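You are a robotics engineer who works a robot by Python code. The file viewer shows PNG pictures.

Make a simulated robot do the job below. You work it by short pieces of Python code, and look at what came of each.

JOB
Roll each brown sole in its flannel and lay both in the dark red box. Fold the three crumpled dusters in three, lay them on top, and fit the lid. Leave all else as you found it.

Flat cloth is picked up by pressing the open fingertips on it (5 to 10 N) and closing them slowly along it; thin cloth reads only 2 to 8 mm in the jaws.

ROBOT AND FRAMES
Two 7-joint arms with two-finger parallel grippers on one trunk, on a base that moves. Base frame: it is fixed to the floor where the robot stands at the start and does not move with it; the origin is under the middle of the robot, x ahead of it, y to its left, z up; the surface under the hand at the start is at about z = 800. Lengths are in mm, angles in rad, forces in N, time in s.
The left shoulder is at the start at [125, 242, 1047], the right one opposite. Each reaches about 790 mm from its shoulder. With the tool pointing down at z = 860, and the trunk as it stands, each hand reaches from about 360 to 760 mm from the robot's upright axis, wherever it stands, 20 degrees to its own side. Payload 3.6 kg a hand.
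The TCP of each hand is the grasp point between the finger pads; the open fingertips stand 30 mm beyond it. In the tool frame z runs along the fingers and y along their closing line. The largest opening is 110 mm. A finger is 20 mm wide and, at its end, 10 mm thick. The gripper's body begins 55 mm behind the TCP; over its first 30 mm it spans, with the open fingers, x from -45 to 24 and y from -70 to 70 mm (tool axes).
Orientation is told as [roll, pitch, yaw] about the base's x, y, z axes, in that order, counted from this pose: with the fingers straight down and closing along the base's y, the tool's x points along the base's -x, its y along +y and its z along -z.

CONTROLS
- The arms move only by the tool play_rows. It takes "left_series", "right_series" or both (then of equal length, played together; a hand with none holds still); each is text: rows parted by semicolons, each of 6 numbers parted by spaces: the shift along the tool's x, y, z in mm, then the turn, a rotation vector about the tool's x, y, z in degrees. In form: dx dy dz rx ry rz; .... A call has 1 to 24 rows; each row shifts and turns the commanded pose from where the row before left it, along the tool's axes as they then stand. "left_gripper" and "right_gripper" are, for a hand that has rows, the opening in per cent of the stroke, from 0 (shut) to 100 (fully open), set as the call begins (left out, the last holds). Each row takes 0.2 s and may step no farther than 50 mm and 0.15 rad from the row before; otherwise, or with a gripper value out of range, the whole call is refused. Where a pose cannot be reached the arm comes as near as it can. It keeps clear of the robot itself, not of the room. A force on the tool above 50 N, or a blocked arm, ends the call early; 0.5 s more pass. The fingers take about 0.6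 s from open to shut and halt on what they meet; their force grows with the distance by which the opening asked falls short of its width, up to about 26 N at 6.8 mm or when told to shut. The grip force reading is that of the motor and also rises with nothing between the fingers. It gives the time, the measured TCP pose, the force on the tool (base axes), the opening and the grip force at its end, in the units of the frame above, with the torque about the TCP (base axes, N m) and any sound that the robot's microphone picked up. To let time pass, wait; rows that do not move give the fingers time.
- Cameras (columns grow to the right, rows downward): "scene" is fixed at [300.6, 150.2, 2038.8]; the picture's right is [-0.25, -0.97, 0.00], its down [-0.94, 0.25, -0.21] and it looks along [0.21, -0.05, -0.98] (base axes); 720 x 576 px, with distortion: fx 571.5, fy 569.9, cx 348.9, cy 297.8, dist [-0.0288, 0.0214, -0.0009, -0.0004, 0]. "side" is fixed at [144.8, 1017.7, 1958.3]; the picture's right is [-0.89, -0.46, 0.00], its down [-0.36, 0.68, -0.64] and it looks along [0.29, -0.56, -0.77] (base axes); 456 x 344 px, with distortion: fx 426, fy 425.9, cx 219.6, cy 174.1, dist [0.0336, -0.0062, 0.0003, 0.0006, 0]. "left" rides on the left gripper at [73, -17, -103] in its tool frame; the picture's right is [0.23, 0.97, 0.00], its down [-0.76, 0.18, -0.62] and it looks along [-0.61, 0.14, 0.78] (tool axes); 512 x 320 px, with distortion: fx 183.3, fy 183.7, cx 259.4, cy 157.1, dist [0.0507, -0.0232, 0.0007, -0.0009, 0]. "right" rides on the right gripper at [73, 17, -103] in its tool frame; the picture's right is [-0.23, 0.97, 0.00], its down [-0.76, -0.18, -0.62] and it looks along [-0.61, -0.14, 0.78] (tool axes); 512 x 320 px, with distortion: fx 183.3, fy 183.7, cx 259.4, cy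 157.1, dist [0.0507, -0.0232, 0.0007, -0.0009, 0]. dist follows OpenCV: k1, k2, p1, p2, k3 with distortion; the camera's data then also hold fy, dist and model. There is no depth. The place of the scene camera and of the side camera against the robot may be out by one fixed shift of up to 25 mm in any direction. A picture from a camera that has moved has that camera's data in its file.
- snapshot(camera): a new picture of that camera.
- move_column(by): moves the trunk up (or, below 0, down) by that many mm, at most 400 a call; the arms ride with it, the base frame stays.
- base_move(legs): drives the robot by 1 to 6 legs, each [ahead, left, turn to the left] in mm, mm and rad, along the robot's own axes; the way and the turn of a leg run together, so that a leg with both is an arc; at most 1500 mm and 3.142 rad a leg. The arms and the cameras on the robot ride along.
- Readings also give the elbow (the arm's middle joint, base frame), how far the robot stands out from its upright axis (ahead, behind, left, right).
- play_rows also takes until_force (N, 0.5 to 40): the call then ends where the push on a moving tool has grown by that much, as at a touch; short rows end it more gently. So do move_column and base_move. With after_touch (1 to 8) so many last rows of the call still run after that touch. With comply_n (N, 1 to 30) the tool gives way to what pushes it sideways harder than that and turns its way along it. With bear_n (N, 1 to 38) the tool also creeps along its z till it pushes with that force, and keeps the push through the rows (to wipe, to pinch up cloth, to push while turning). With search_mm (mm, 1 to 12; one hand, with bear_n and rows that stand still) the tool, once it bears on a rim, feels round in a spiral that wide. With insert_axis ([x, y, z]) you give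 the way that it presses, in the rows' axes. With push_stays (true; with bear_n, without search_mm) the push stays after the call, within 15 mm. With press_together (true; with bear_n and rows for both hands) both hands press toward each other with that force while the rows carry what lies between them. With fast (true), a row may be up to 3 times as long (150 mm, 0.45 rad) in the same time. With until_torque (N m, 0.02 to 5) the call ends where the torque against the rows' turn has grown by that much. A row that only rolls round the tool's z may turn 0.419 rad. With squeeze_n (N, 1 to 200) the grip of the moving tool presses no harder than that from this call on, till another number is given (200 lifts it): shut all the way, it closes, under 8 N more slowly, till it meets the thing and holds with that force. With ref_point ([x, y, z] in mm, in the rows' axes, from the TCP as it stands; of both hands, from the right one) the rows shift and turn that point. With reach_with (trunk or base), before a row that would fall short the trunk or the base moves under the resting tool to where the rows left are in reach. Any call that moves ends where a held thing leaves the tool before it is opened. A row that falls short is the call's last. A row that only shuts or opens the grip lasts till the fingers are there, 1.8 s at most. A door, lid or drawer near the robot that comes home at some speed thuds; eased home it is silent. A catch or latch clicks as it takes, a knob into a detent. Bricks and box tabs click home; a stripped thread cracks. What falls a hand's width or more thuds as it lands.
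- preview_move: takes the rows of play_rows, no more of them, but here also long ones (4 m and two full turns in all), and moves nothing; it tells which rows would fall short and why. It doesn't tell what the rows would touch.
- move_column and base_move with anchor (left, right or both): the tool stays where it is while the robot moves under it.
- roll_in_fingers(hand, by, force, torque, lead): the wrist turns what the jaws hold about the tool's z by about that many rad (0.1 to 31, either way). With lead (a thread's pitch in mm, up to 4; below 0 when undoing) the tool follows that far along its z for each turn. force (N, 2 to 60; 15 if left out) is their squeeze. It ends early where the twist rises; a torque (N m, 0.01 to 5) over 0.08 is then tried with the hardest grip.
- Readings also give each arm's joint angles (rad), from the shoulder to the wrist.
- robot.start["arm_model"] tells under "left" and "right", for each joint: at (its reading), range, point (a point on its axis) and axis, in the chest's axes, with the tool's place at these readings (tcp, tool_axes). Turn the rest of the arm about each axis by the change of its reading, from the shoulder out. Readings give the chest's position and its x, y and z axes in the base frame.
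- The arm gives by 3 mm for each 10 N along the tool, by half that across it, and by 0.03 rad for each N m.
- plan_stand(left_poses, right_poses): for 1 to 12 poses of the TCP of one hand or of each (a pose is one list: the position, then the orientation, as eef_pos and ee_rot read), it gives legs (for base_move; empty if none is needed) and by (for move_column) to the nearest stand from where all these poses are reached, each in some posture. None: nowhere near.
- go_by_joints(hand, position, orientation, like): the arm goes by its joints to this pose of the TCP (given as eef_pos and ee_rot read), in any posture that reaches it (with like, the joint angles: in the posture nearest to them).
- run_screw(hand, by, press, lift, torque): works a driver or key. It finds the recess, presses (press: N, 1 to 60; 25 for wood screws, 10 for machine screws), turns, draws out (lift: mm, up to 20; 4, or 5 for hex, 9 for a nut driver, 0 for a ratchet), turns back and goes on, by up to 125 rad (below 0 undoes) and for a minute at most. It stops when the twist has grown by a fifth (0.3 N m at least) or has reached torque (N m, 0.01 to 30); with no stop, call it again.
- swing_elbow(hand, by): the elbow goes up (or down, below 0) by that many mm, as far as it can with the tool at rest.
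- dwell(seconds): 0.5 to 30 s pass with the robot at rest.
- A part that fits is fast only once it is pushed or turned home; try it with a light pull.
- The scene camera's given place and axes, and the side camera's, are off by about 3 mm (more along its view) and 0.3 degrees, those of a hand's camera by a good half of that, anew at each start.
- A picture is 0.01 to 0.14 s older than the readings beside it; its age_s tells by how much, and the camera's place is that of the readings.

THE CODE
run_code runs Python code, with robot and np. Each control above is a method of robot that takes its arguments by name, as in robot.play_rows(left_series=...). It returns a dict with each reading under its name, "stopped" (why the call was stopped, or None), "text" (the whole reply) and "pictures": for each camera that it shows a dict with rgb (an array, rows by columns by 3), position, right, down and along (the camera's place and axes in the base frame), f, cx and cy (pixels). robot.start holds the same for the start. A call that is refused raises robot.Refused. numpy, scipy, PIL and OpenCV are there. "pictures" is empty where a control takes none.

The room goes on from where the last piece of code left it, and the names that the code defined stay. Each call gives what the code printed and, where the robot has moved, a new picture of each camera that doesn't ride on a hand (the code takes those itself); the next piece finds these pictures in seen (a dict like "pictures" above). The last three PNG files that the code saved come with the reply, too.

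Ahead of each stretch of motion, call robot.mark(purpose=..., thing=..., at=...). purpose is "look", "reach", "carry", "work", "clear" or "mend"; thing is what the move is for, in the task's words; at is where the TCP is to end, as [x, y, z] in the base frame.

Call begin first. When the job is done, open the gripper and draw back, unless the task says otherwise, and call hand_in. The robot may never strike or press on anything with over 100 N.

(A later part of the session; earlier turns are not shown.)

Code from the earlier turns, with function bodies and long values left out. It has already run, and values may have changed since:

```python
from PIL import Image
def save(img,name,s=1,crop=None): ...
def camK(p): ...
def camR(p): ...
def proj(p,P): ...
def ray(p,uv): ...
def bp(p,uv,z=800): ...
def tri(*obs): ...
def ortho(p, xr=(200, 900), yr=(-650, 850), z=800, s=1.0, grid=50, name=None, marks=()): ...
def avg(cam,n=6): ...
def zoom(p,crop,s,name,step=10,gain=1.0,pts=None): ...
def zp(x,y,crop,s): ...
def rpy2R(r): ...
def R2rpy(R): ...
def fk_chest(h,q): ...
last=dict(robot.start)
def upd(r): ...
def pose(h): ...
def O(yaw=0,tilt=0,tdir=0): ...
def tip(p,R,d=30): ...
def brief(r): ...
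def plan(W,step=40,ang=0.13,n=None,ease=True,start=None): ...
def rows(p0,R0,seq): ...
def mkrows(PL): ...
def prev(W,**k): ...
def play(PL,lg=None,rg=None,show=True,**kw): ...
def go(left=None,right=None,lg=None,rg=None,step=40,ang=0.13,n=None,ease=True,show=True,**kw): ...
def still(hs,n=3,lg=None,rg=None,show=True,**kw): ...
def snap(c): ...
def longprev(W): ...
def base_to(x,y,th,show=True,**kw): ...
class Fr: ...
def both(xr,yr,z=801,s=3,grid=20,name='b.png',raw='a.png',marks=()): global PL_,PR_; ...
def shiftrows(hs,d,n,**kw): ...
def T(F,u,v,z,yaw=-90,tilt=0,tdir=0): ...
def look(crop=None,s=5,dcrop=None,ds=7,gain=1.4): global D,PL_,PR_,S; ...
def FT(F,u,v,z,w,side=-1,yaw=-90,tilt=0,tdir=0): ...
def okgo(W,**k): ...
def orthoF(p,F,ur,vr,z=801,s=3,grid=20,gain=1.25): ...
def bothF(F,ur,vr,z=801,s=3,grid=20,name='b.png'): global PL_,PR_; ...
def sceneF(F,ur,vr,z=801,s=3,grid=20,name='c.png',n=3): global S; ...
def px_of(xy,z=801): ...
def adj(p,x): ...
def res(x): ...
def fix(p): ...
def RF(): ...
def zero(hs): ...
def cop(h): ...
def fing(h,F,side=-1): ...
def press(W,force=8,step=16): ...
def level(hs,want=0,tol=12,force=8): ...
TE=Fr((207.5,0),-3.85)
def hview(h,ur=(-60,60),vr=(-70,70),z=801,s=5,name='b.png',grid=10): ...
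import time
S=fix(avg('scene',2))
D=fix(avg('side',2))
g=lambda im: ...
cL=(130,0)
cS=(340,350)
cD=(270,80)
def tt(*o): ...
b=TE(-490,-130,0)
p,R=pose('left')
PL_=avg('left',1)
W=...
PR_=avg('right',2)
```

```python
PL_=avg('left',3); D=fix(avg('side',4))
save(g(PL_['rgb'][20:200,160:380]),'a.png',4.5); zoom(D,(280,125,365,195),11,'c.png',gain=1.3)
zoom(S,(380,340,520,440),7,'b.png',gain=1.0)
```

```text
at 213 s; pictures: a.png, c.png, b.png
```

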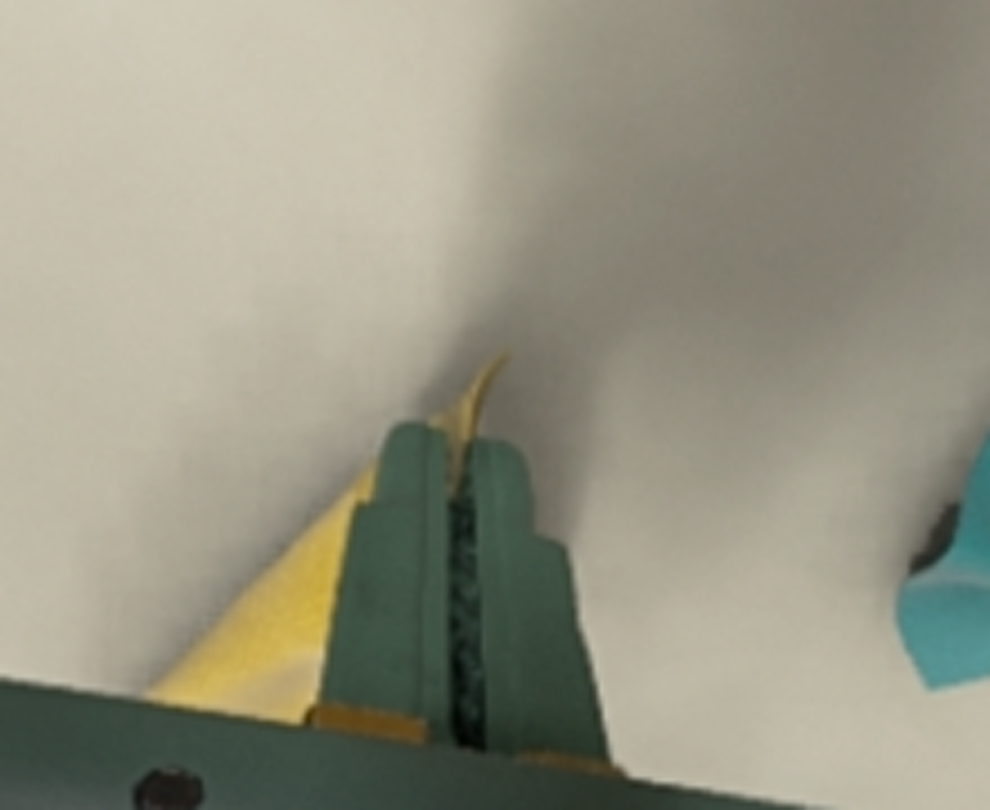

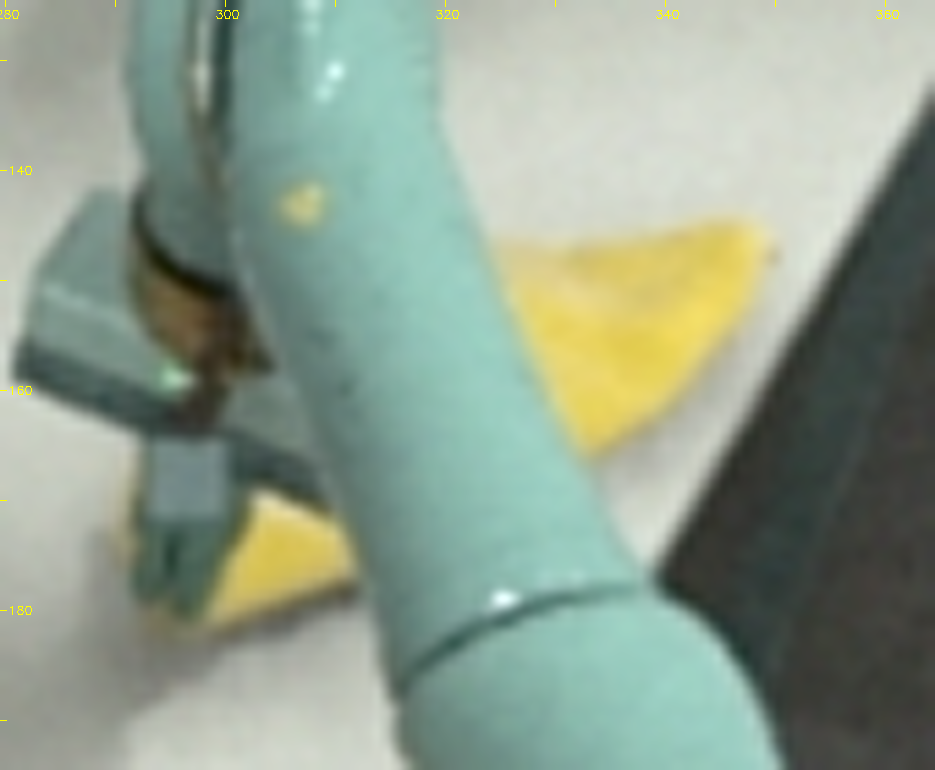

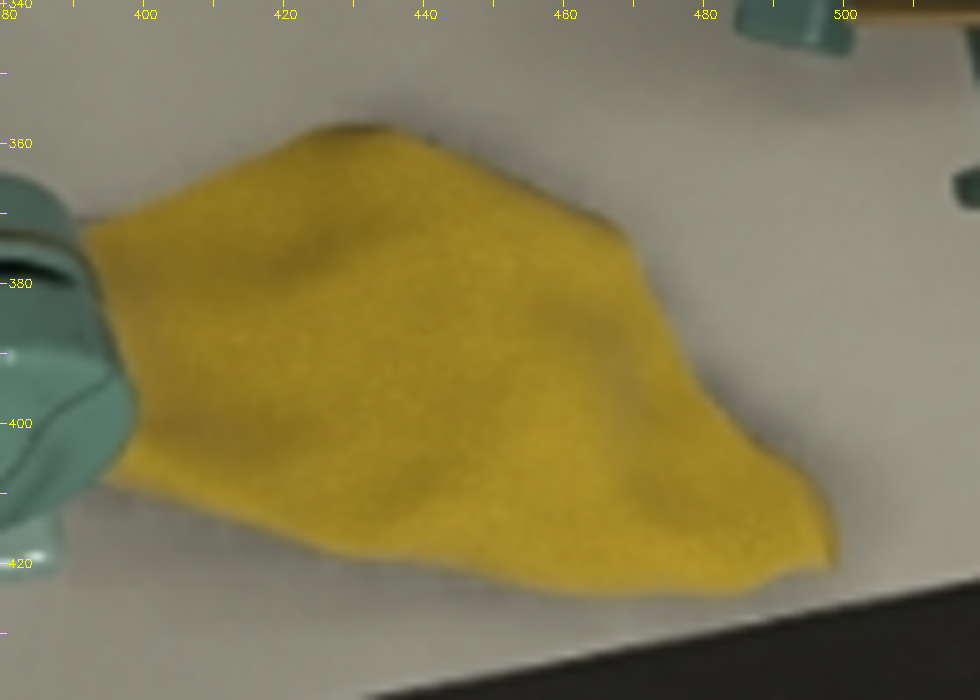

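```python
def RS(u,v,z,tilt,yaw=-90,tdir=90):
    return (TE(u,v,z),O(TE.deg+yaw,tilt,TE.deg+tdir))
for tl in (90,75):
  for (yw,tt_) in ((-200,15),(-200,25),(-180,15)):
    W={'left':[T(TE,110,50,930,yaw=-120),T(TE,100,0,1040,yaw=-165,tilt=tt_/2),T(TE,95,-20,1120,yaw=yw,tilt=tt_)],
       'right':[RS(130,-220,935,25),RS(110,-200,940,55),RS(95,-160,940,tl)]}
    print(tl,yw,tt_,end=' '); prev(W,step=35)
```

```text
90 -200 15 16 rows: every row is in reach
90 -200 25 17 rows: every row is in reach
90 -180 15 16 rows: every row is in reach
75 -200 15 16 rows: every row is in reach
75 -200 25 17 rows: every row is in reach
75 -180 15 14 rows: every row is in reach
at 213 s; pictures: scene, side
```

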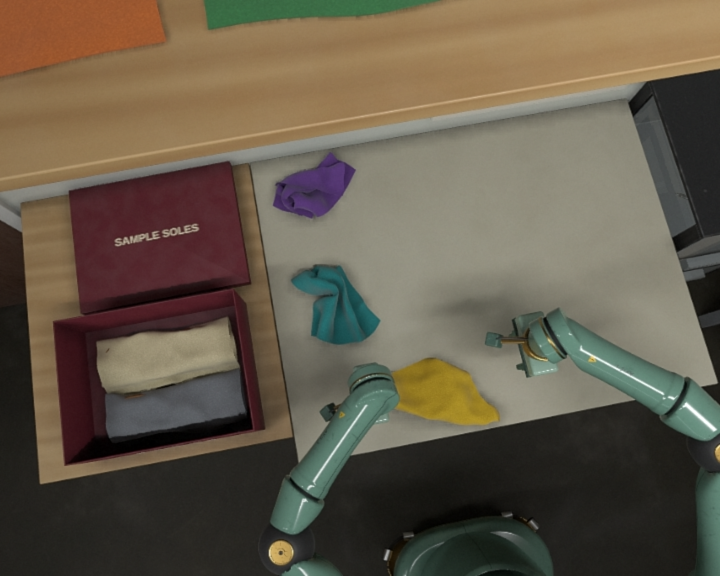

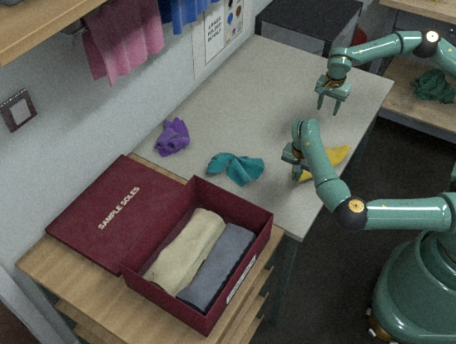

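```python
W={'left':[T(TE,110,50,930,yaw=-120),T(TE,100,0,1040,yaw=-165,tilt=7),T(TE,95,-20,1120,yaw=-200,tilt=15)],
   'right':[RS(130,-220,935,25),RS(110,-200,940,55),RS(95,-165,940,82)]}
robot.mark(purpose='mend',thing='yellow duster, hang it so its second corner is free',at=[float(v) for v in W['left'][-1][0]])
okgo(W,step=32,ang=0.12,rg=60)
time.sleep(3)
def four(cs=(380,320,560,460),cd=(270,70,380,200)):
    global PL_,PR_,S,D
    PL_=snap('left'); PR_=snap('right'); S=snap('scene'); D=snap('side')
    save(np.vstack([g(PL_['rgb'][:200,110:410]),g(PR_['rgb'][:200,110:410])]),'a.png',3)
    zoom(S,cs,5,'b.png',gain=1.2); zoom(D,cd,7,'c.png',gain=1.3)
four(); print(last['right_elbow'],last['left_elbow'])
```

```text
18 rows: every row is in reach
t=217.6 stopped=None
 l p=[293.0, -25.7, 1148.4] rpy=[-5.4, 14.3, 155.5] F=[0.6, -0.1, -0.1] w=2.5 g=4.4 q=[2.36, 0.35, -1.38, 1.32, 2.64, -2.41, -1.56]
 r p=[292.1, -171.2, 940.3] rpy=[-2.9, 81.9, -96.9] F=[0.8, 0.8, -1.1] w=60.5 g=0.0 q=[1.42, 0.66, -1.16, 1.55, -0.9, 0.95, -1.53]
[45.0, -529.0, 947.0] [120.0, 202.9, 1199.0]
at 221 s; pictures: scene, side, a.png, b.png, c.png
```

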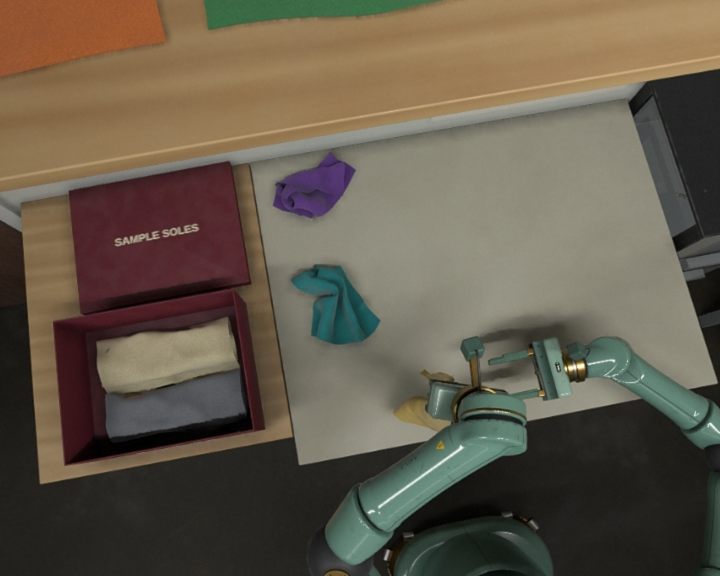

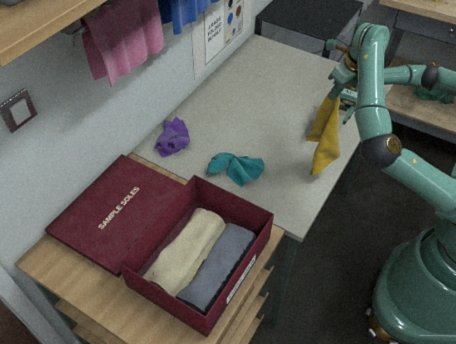

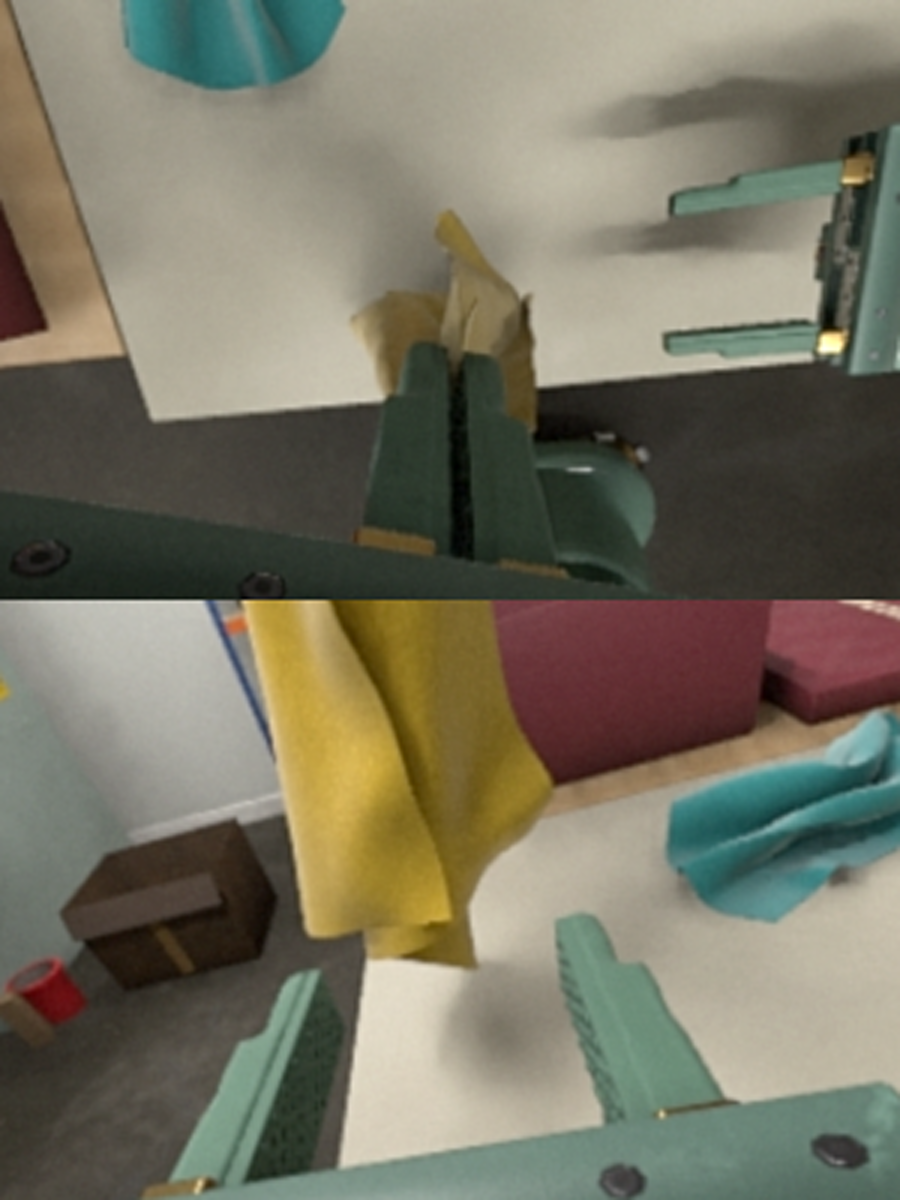

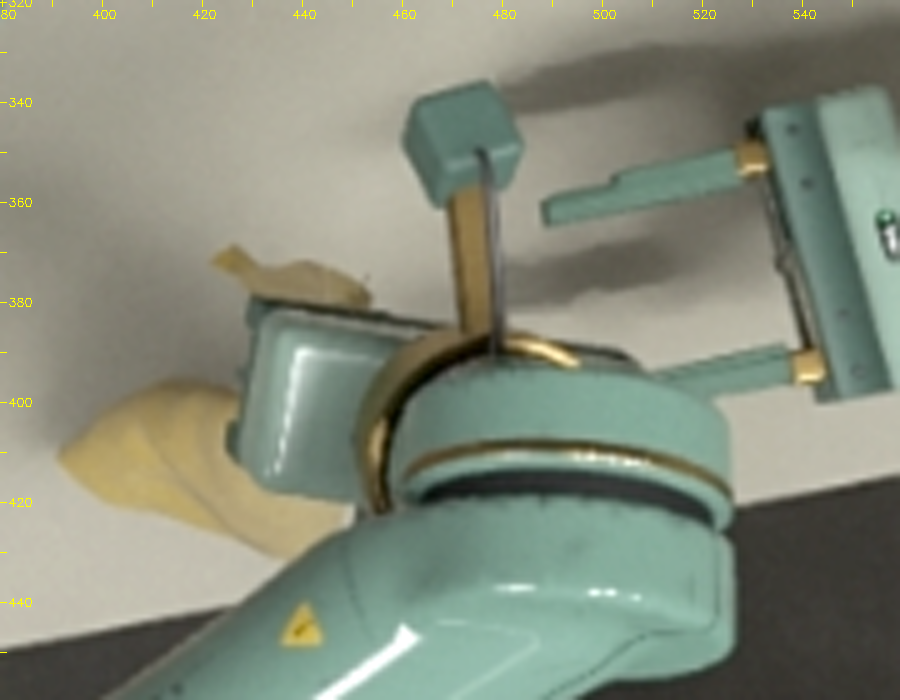

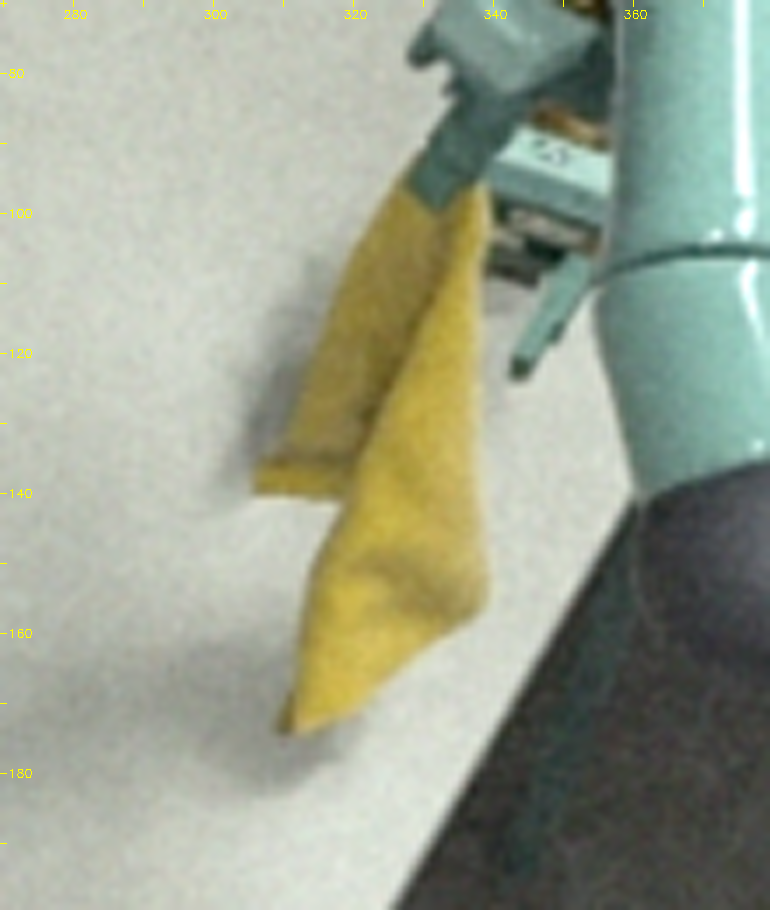

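```python
time.sleep(3)
PL_=snap('left'); PR_=snap('right')
a=zoom(PL_,(220,50,320,160),8,None,gain=1.3); b=zoom(PR_,(170,10,310,120),8,None,gain=1.3)
Image.fromarray(a).save('a.png'); Image.fromarray(b).save('b.png')
```

```text
at 223 s; pictures: a.png, b.png
```

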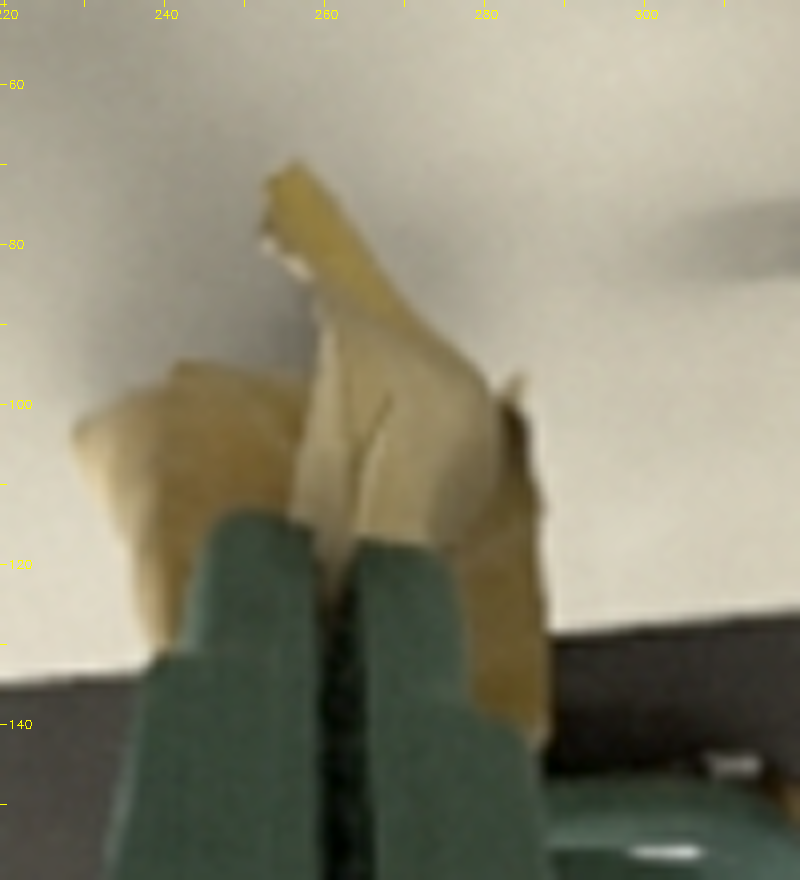

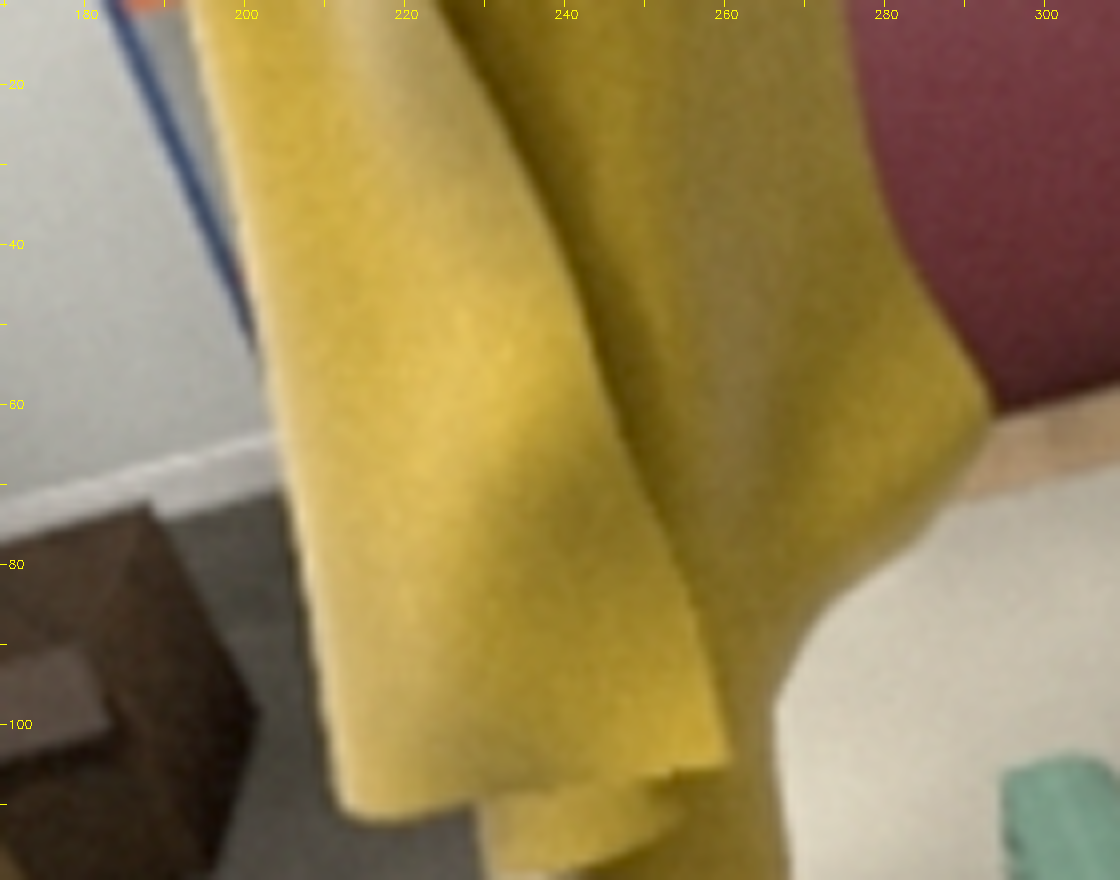

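```python
cl=(220,50); cr=(170,10)
print('D',tt((PL_,zp(522,372,cl,8)),(PR_,zp(730,767,cr,8))))
print('D2',tt((PL_,zp(503,398,cl,8)),(PR_,zp(672,772,cr,8))))
print('E',tt((PL_,zp(298,160,cl,8)),(PR_,zp(992,410,cr,8))))
# bottom edge of the flap at D's height
for xy in ((640,778),(560,790),(470,803),(400,820),(340,805)):
    for z in (925,915): print(xy,z,TE.inv(bp(PR_,zp(*xy,cr,8),z)),end=' ')
    print()
for xy in ((527,420),(545,510),(550,640),(548,740)):
    print(xy,[TE.inv(bp(PL_,zp(*xy,cl,8),z)) for z in (930,980,1030)])
```

```text
D (array([ 94.5, -59.6, 910.9]), [0.9, 0.9])
D2 (array([ 87.3, -55.3, 909.6]), [2.9, 2.9])
E (array([142.9, -14.6, 933.7]), [0.6, 0.6])
(640, 778) 925 [ 83.6 -81.  925. ] (640, 778) 915 [ 80.8 -63.8 915. ] 
(560, 790) 925 [ 72.3 -79.4 925. ] (560, 790) 915 [ 68.4 -62.  915. ] 
(470, 803) 925 [ 59.2 -77.5 925. ] (470, 803) 915 [ 54.  -59.9 915. ] 
(400, 820) 925 [ 49.  -77.7 925. ] (400, 820) 915 [ 42.8 -60.2 915. ] 
(340, 805) 925 [ 39. -70. 925.] (340, 805) 915 [ 31.8 -51.7 915. ] 
(527, 420) [array([ 87.3, -58.4, 930. ]), array([ 93.7, -54. , 980. ]), array([ 100. ,  -49.6, 1030. ])]
(545, 510) [array([ 67.4, -61.3, 930. ]), array([ 76.8, -56.5, 980. ]), array([  86.1,  -51.6, 1030. ])]
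(550, 640) [array([ 37.5, -61. , 930. ]), array([ 51.3, -56.2, 980. ]), array([  65. ,  -51.4, 1030. ])]
(548, 740) [array([ 13.1, -59.2, 930. ]), array([ 30.5, -54.7, 980. ]), array([  47.9,  -50.1, 1030. ])]
at 223 s; pictures: none, as the robot has not moved
```

```python
def RH(u,v,z,head=90,tilt=82):
    return (TE(u,v,z),O(TE.deg+head-180,tilt,TE.deg+head))
W={'left':[T(TE,110,-20,1120,yaw=-265,tilt=13)],'right':[RH(92,-115,925,head=103)]}
robot.mark(purpose='reach',thing='yellow duster, second corner',at=[float(v) for v in TE(72,-38,917)])
okgo(W,step=25,ang=0.10,rg=48)
time.sleep(3); robot.snapshot(camera='left'); time.sleep(2)
PL_=snap('left'); PR_=snap('right')
cl=(200,40); cr=(170,10)
zoom(PL_,(200,40,340,170),7,'a.png',gain=1.3); zoom(PR_,(170,10,330,160),6,'b.png',gain=1.3)
```

```text
13 rows: every row is in reach
t=225.8 stopped=None
 l p=[308.8, -27.2, 1149.1] rpy=[-13.0, 0.9, 91.0] F=[0.3, -0.1, 0.0] w=2.5 g=4.0 q=[2.3, 0.29, -1.28, 1.19, 2.68, -2.59, -2.62]
 r p=[290.9, -120.9, 924.5] rpy=[-0.3, 82.3, -81.2] F=[0.4, 0.4, -1.5] w=48.5 g=0.0 q=[1.46, 0.45, -1.21, 1.3, -0.93, 1.23, -1.76]
at 228 s; pictures: scene, side, a.png, b.png
```

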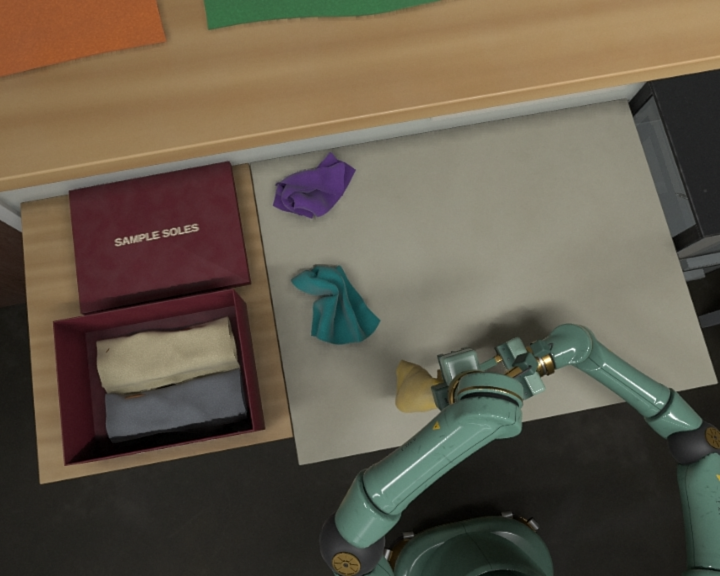

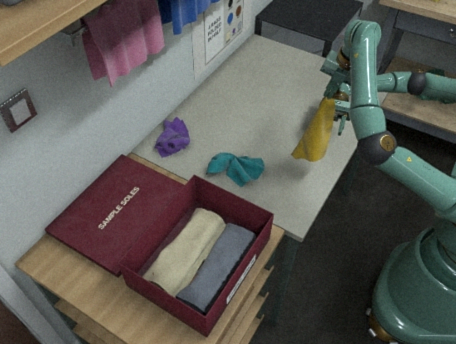

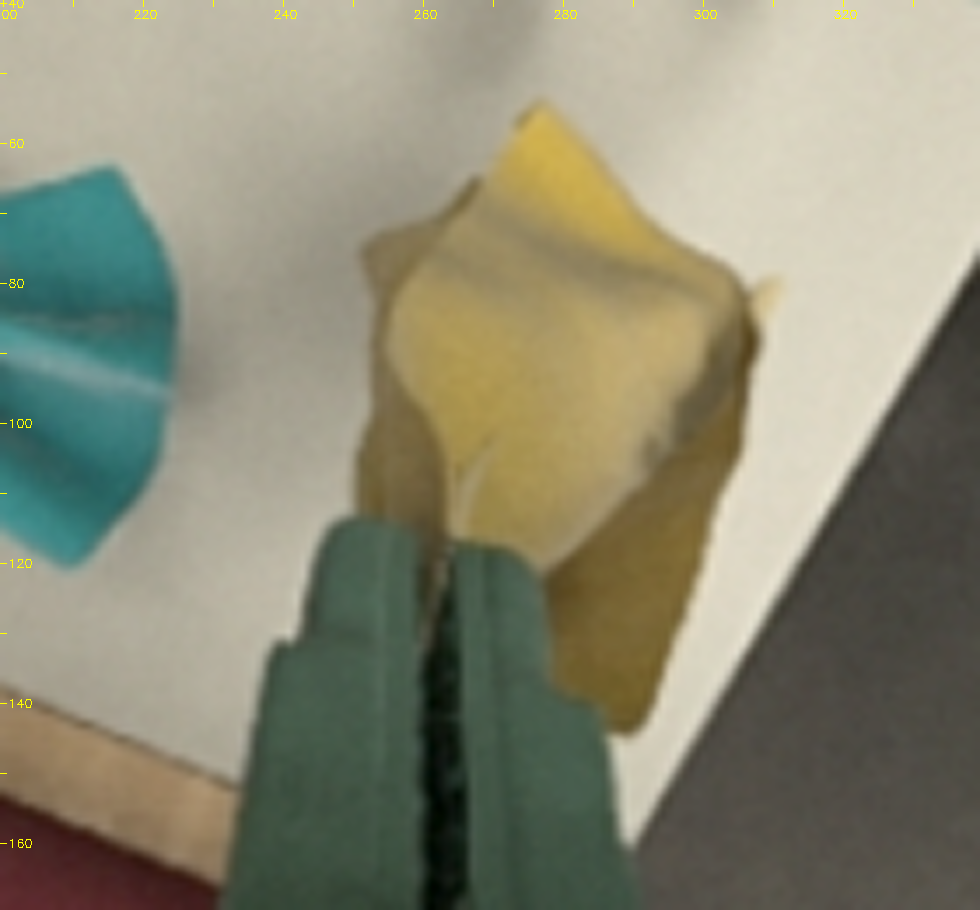

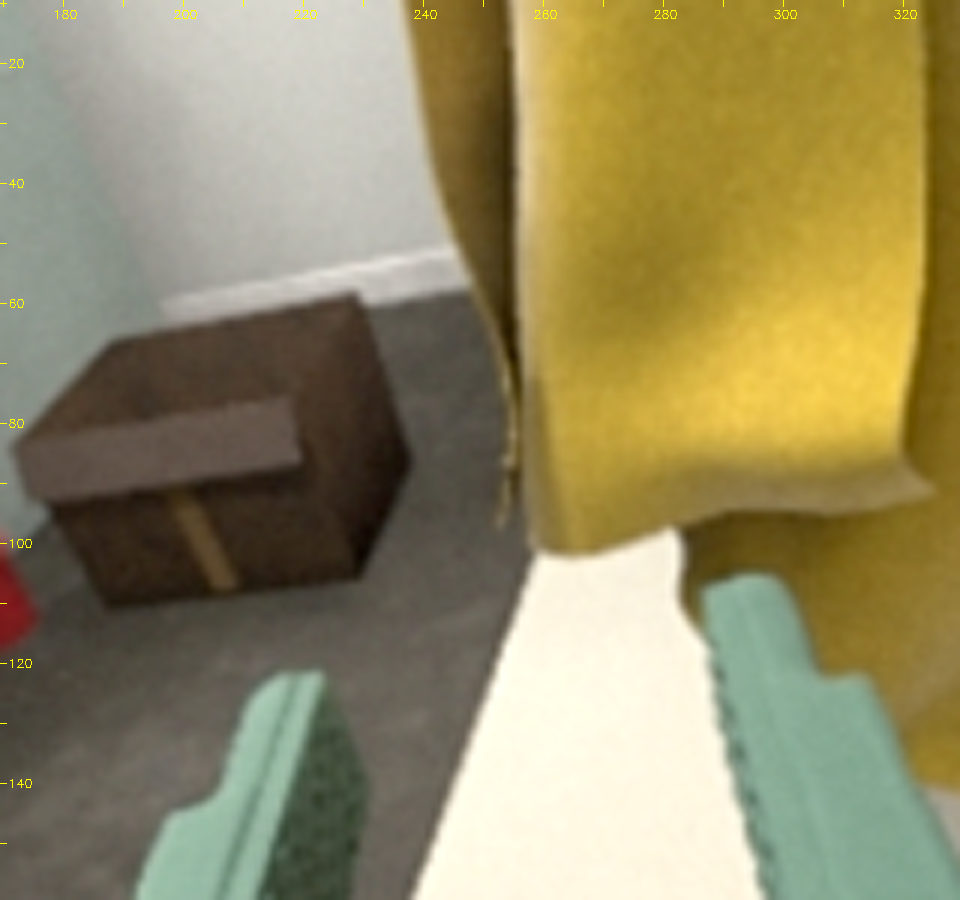

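```python
print('D',tt((PL_,zp(782,278,cl,7)),(PR_,zp(500,527,cr,6))))
print('E',tt((PL_,zp(542,98,cl,7)),(PR_,zp(935,490,cr,6))))
print('fold',tt((PL_,zp(735,275,cl,7)),(PR_,zp(545,555,cr,6))),tt((PL_,zp(745,290,cl,7)),(PR_,zp(528,535,cr,6))))
print('mid',tt((PL_,zp(650,222,cl,7)),(PR_,zp(730,512,cr,6))))
print(TE.inv(pose('right')[0]), TE.inv(PR_['position']))
four()
```

```text
D (array([ 66.4, -30.7, 917.5]), [0.8, 0.8])
E (array([135.2, -46.3, 923.6]), [1.2, 1.2])
fold (array([ 74.2, -26.6, 909.2]), [3.0, 3.0]) (array([ 70.9, -24.9, 912.5]), [2.6, 2.6])
mid (array([103.1, -29.8, 914.7]), [2.1, 2.1])
[  91.3 -115.   924.5] [ 127.7 -201.2 1010.6]
at 228 s; pictures: a.png, b.png, c.png
```

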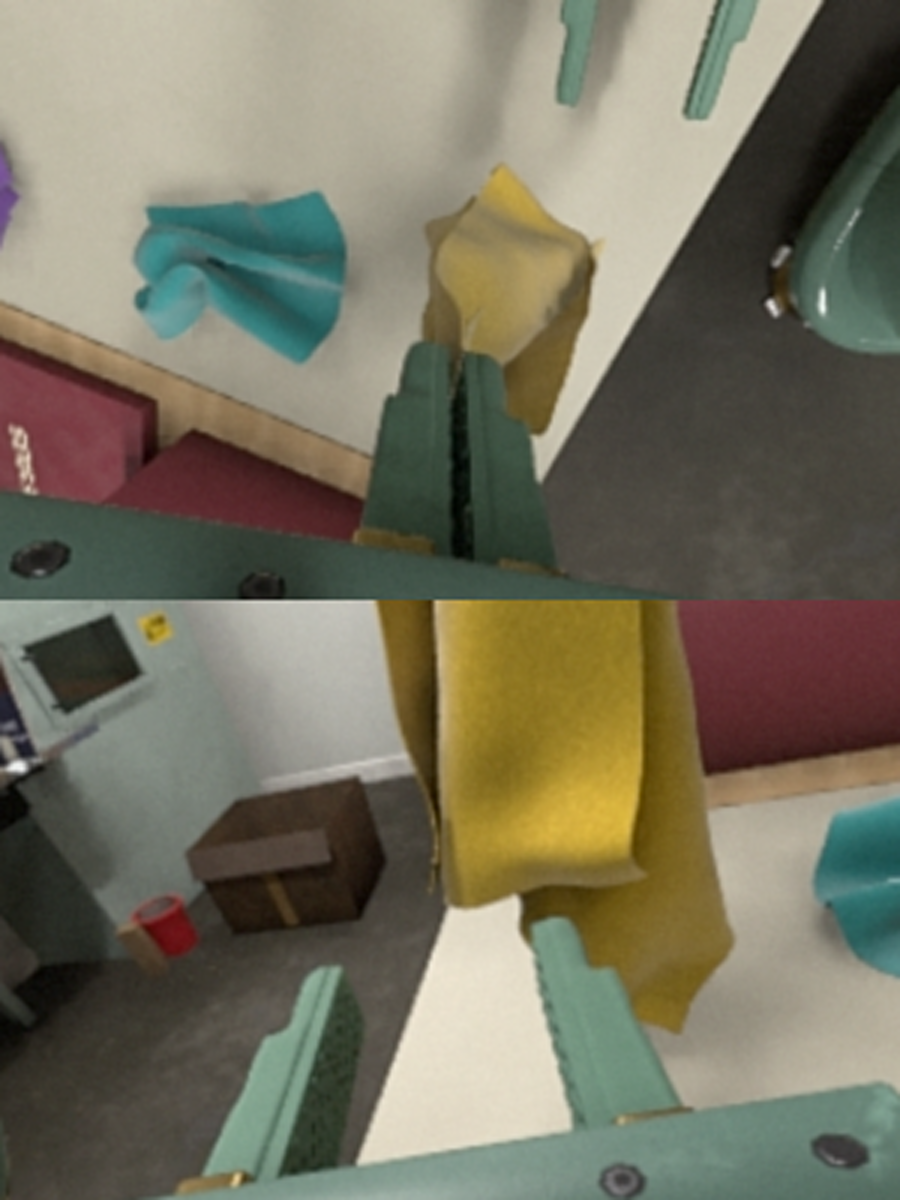

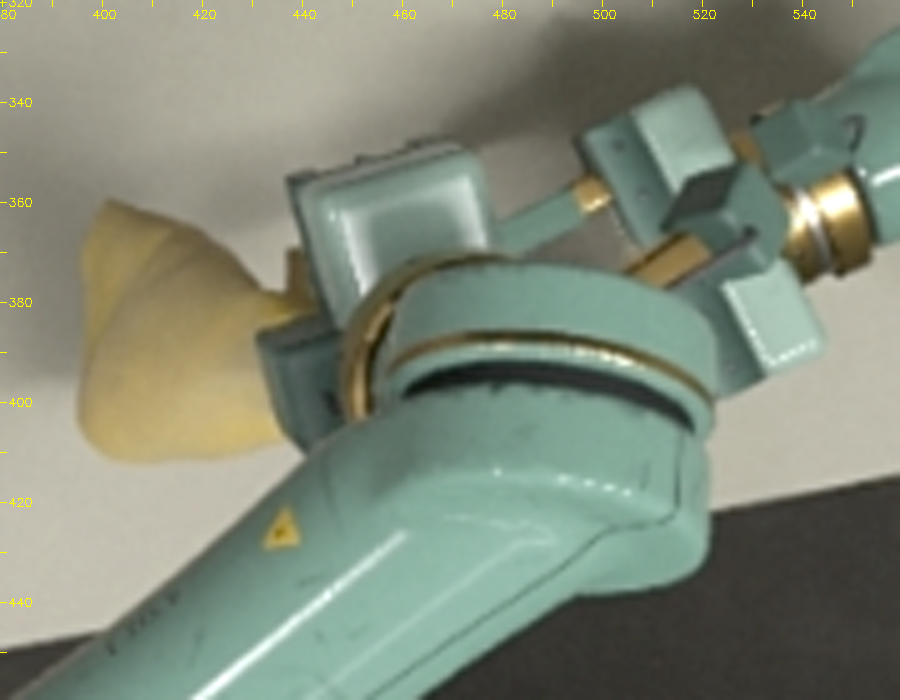

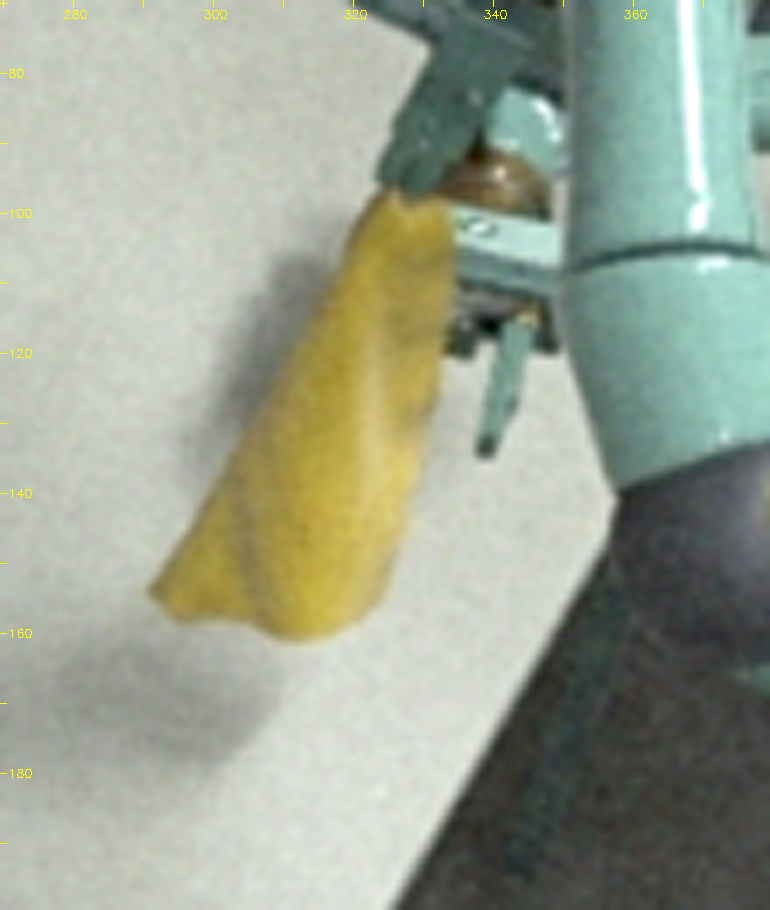

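```python
okgo({'right':[RH(74.5,-72,925,head=103)]},step=20,rg=18)
time.sleep(1)
PL_=snap('left'); PR_=snap('right')
cl=(250,30); cr=(200,60)
zoom(PL_,(250,30,350,130),8,'a.png',gain=1.3); zoom(PR_,(200,60,320,170),8,'b.png',gain=1.3)
```

```text
4 rows: every row is in reach
t=229.5 stopped=None
 l p=[308.9, -27.3, 1149.0] rpy=[-13.0, 1.0, 91.1] F=[0.4, -0.1, 0.0] w=2.5 g=4.0 q=[2.29, 0.29, -1.28, 1.19, 2.68, -2.59, -2.62]
 r p=[277.8, -76.6, 925.1] rpy=[0.4, 82.0, -80.5] F=[0.8, 0.4, -1.5] w=18.5 g=0.0 q=[1.47, 0.39, -1.25, 1.35, -0.92, 1.1, -1.67]
at 230 s; pictures: scene, side, a.png, b.png
```

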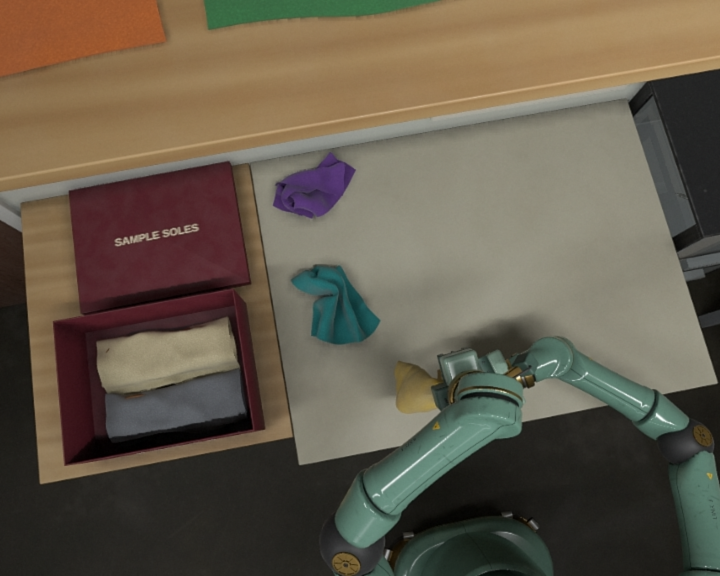

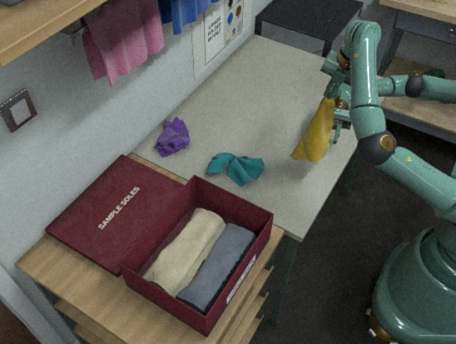

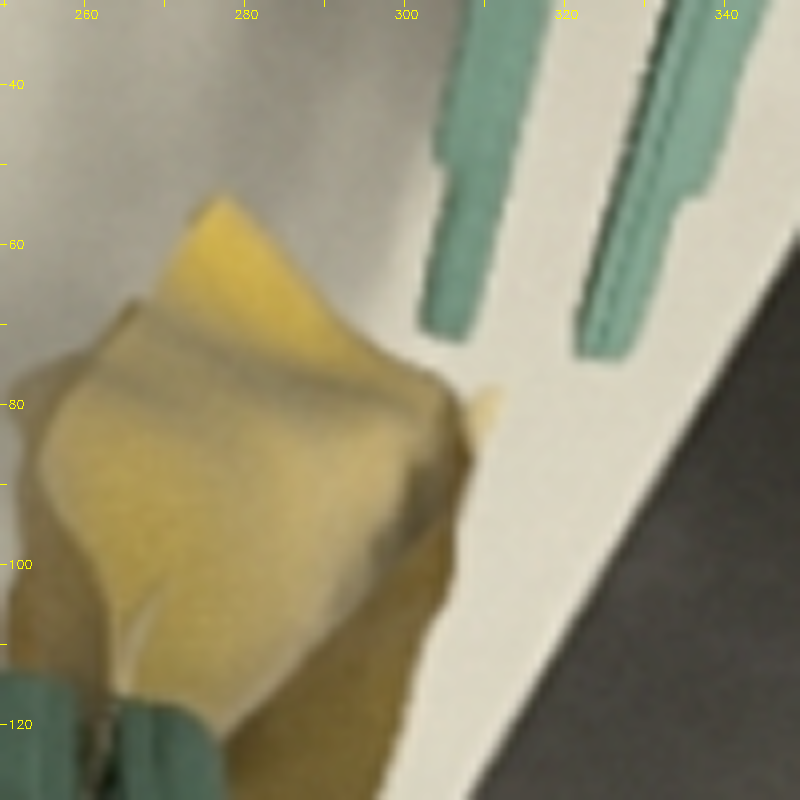

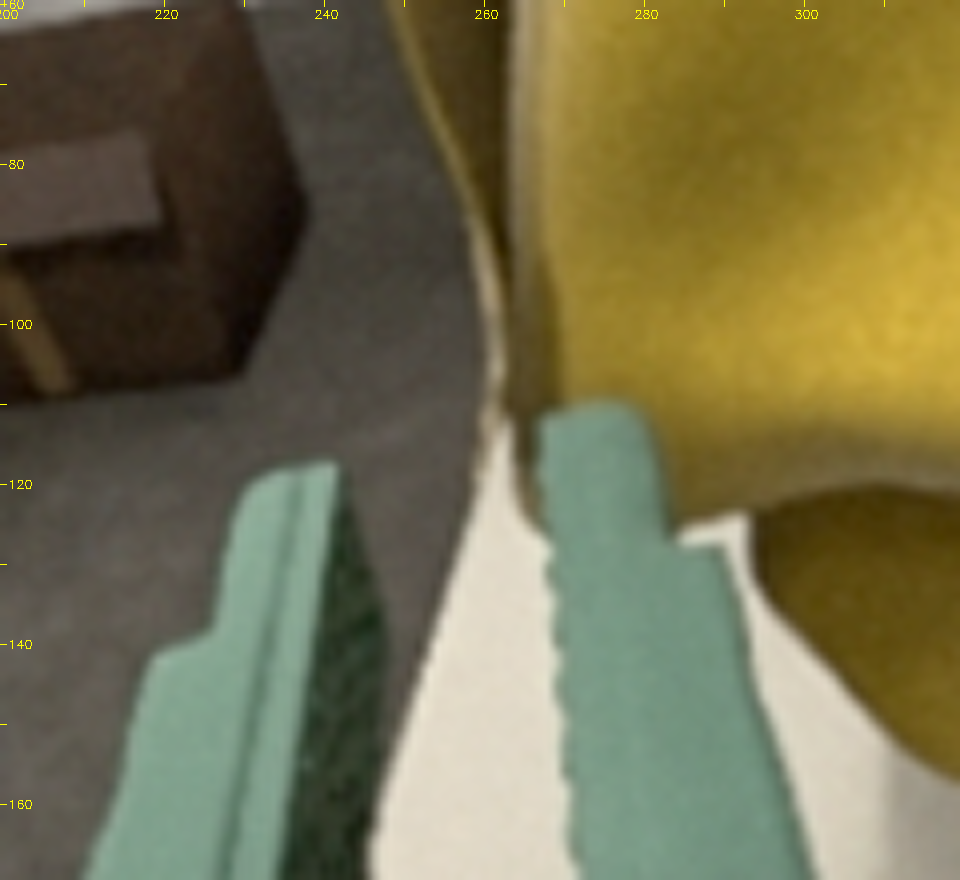

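```python
okgo({'right':[RH(64,-28,922.5,head=103)]},step=14)
PL_=snap('left'); PR_=snap('right')
zoom(PL_,(250,40,350,140),8,'a.png',gain=1.3); zoom(PR_,(200,70,320,190),8,'b.png',gain=1.3)
```

```text
5 rows: every row is in reach
t=231.8 stopped=None
 l p=[308.8, -27.3, 1149.1] rpy=[-13.0, 1.0, 91.1] F=[0.3, -0.1, -0.1] w=2.5 g=4.4 q=[2.3, 0.29, -1.28, 1.19, 2.68, -2.59, -2.62]
 r p=[269.1, -32.3, 922.4] rpy=[0.7, 82.0, -80.2] F=[0.8, 0.5, -1.6] w=18.5 g=0.0 q=[1.46, 0.3, -1.26, 1.34, -0.94, 1.01, -1.61]
at 232 s; pictures: scene, side, a.png, b.png
```

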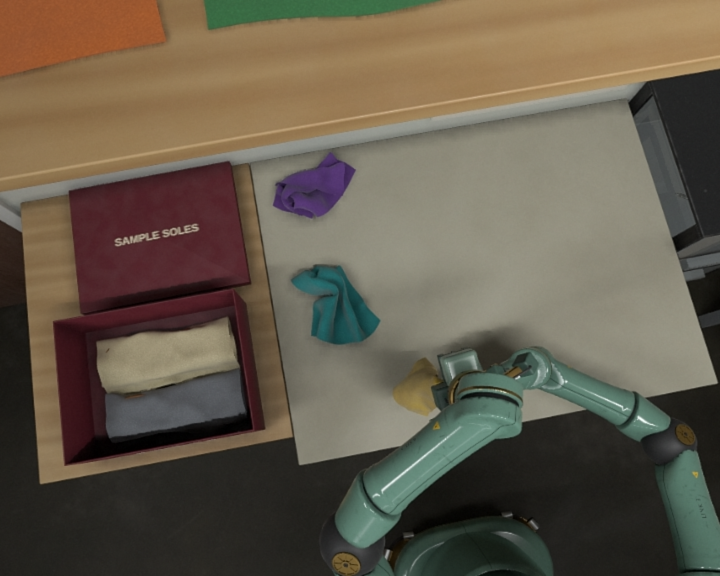

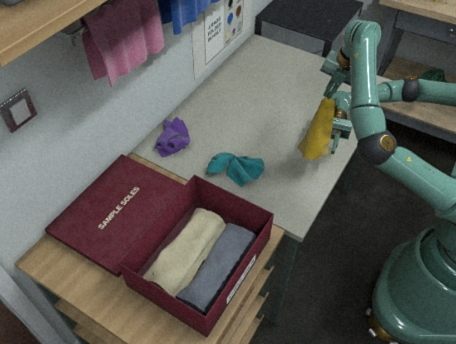

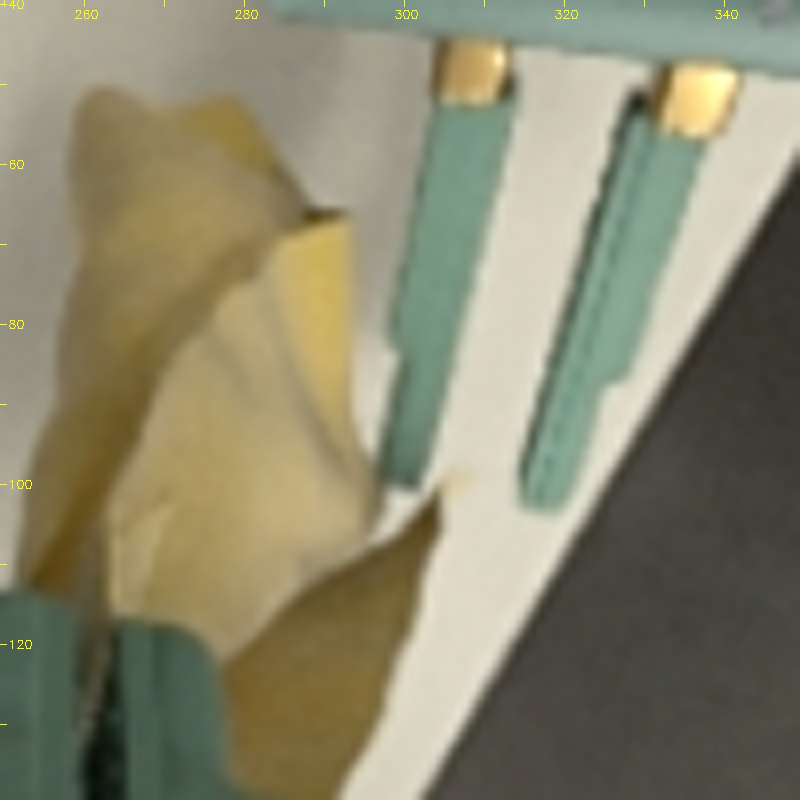

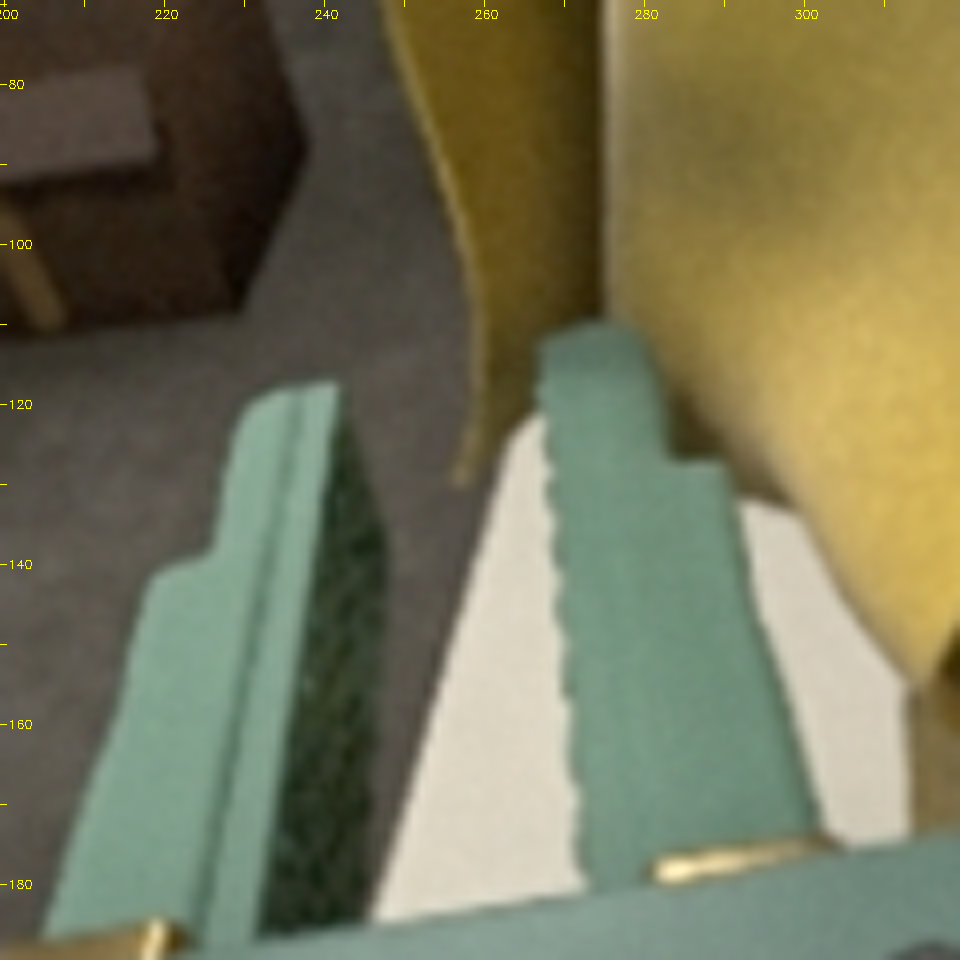

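```python
time.sleep(2.5)
PL_=snap('left'); PR_=snap('right')
cl=(250,40); cr=(200,70)
zoom(PL_,(250,40,350,140),8,'a.png',gain=1.3); zoom(PR_,(200,70,320,190),8,'b.png',gain=1.3)
```

```text
at 235 s; pictures: a.png, b.png
```

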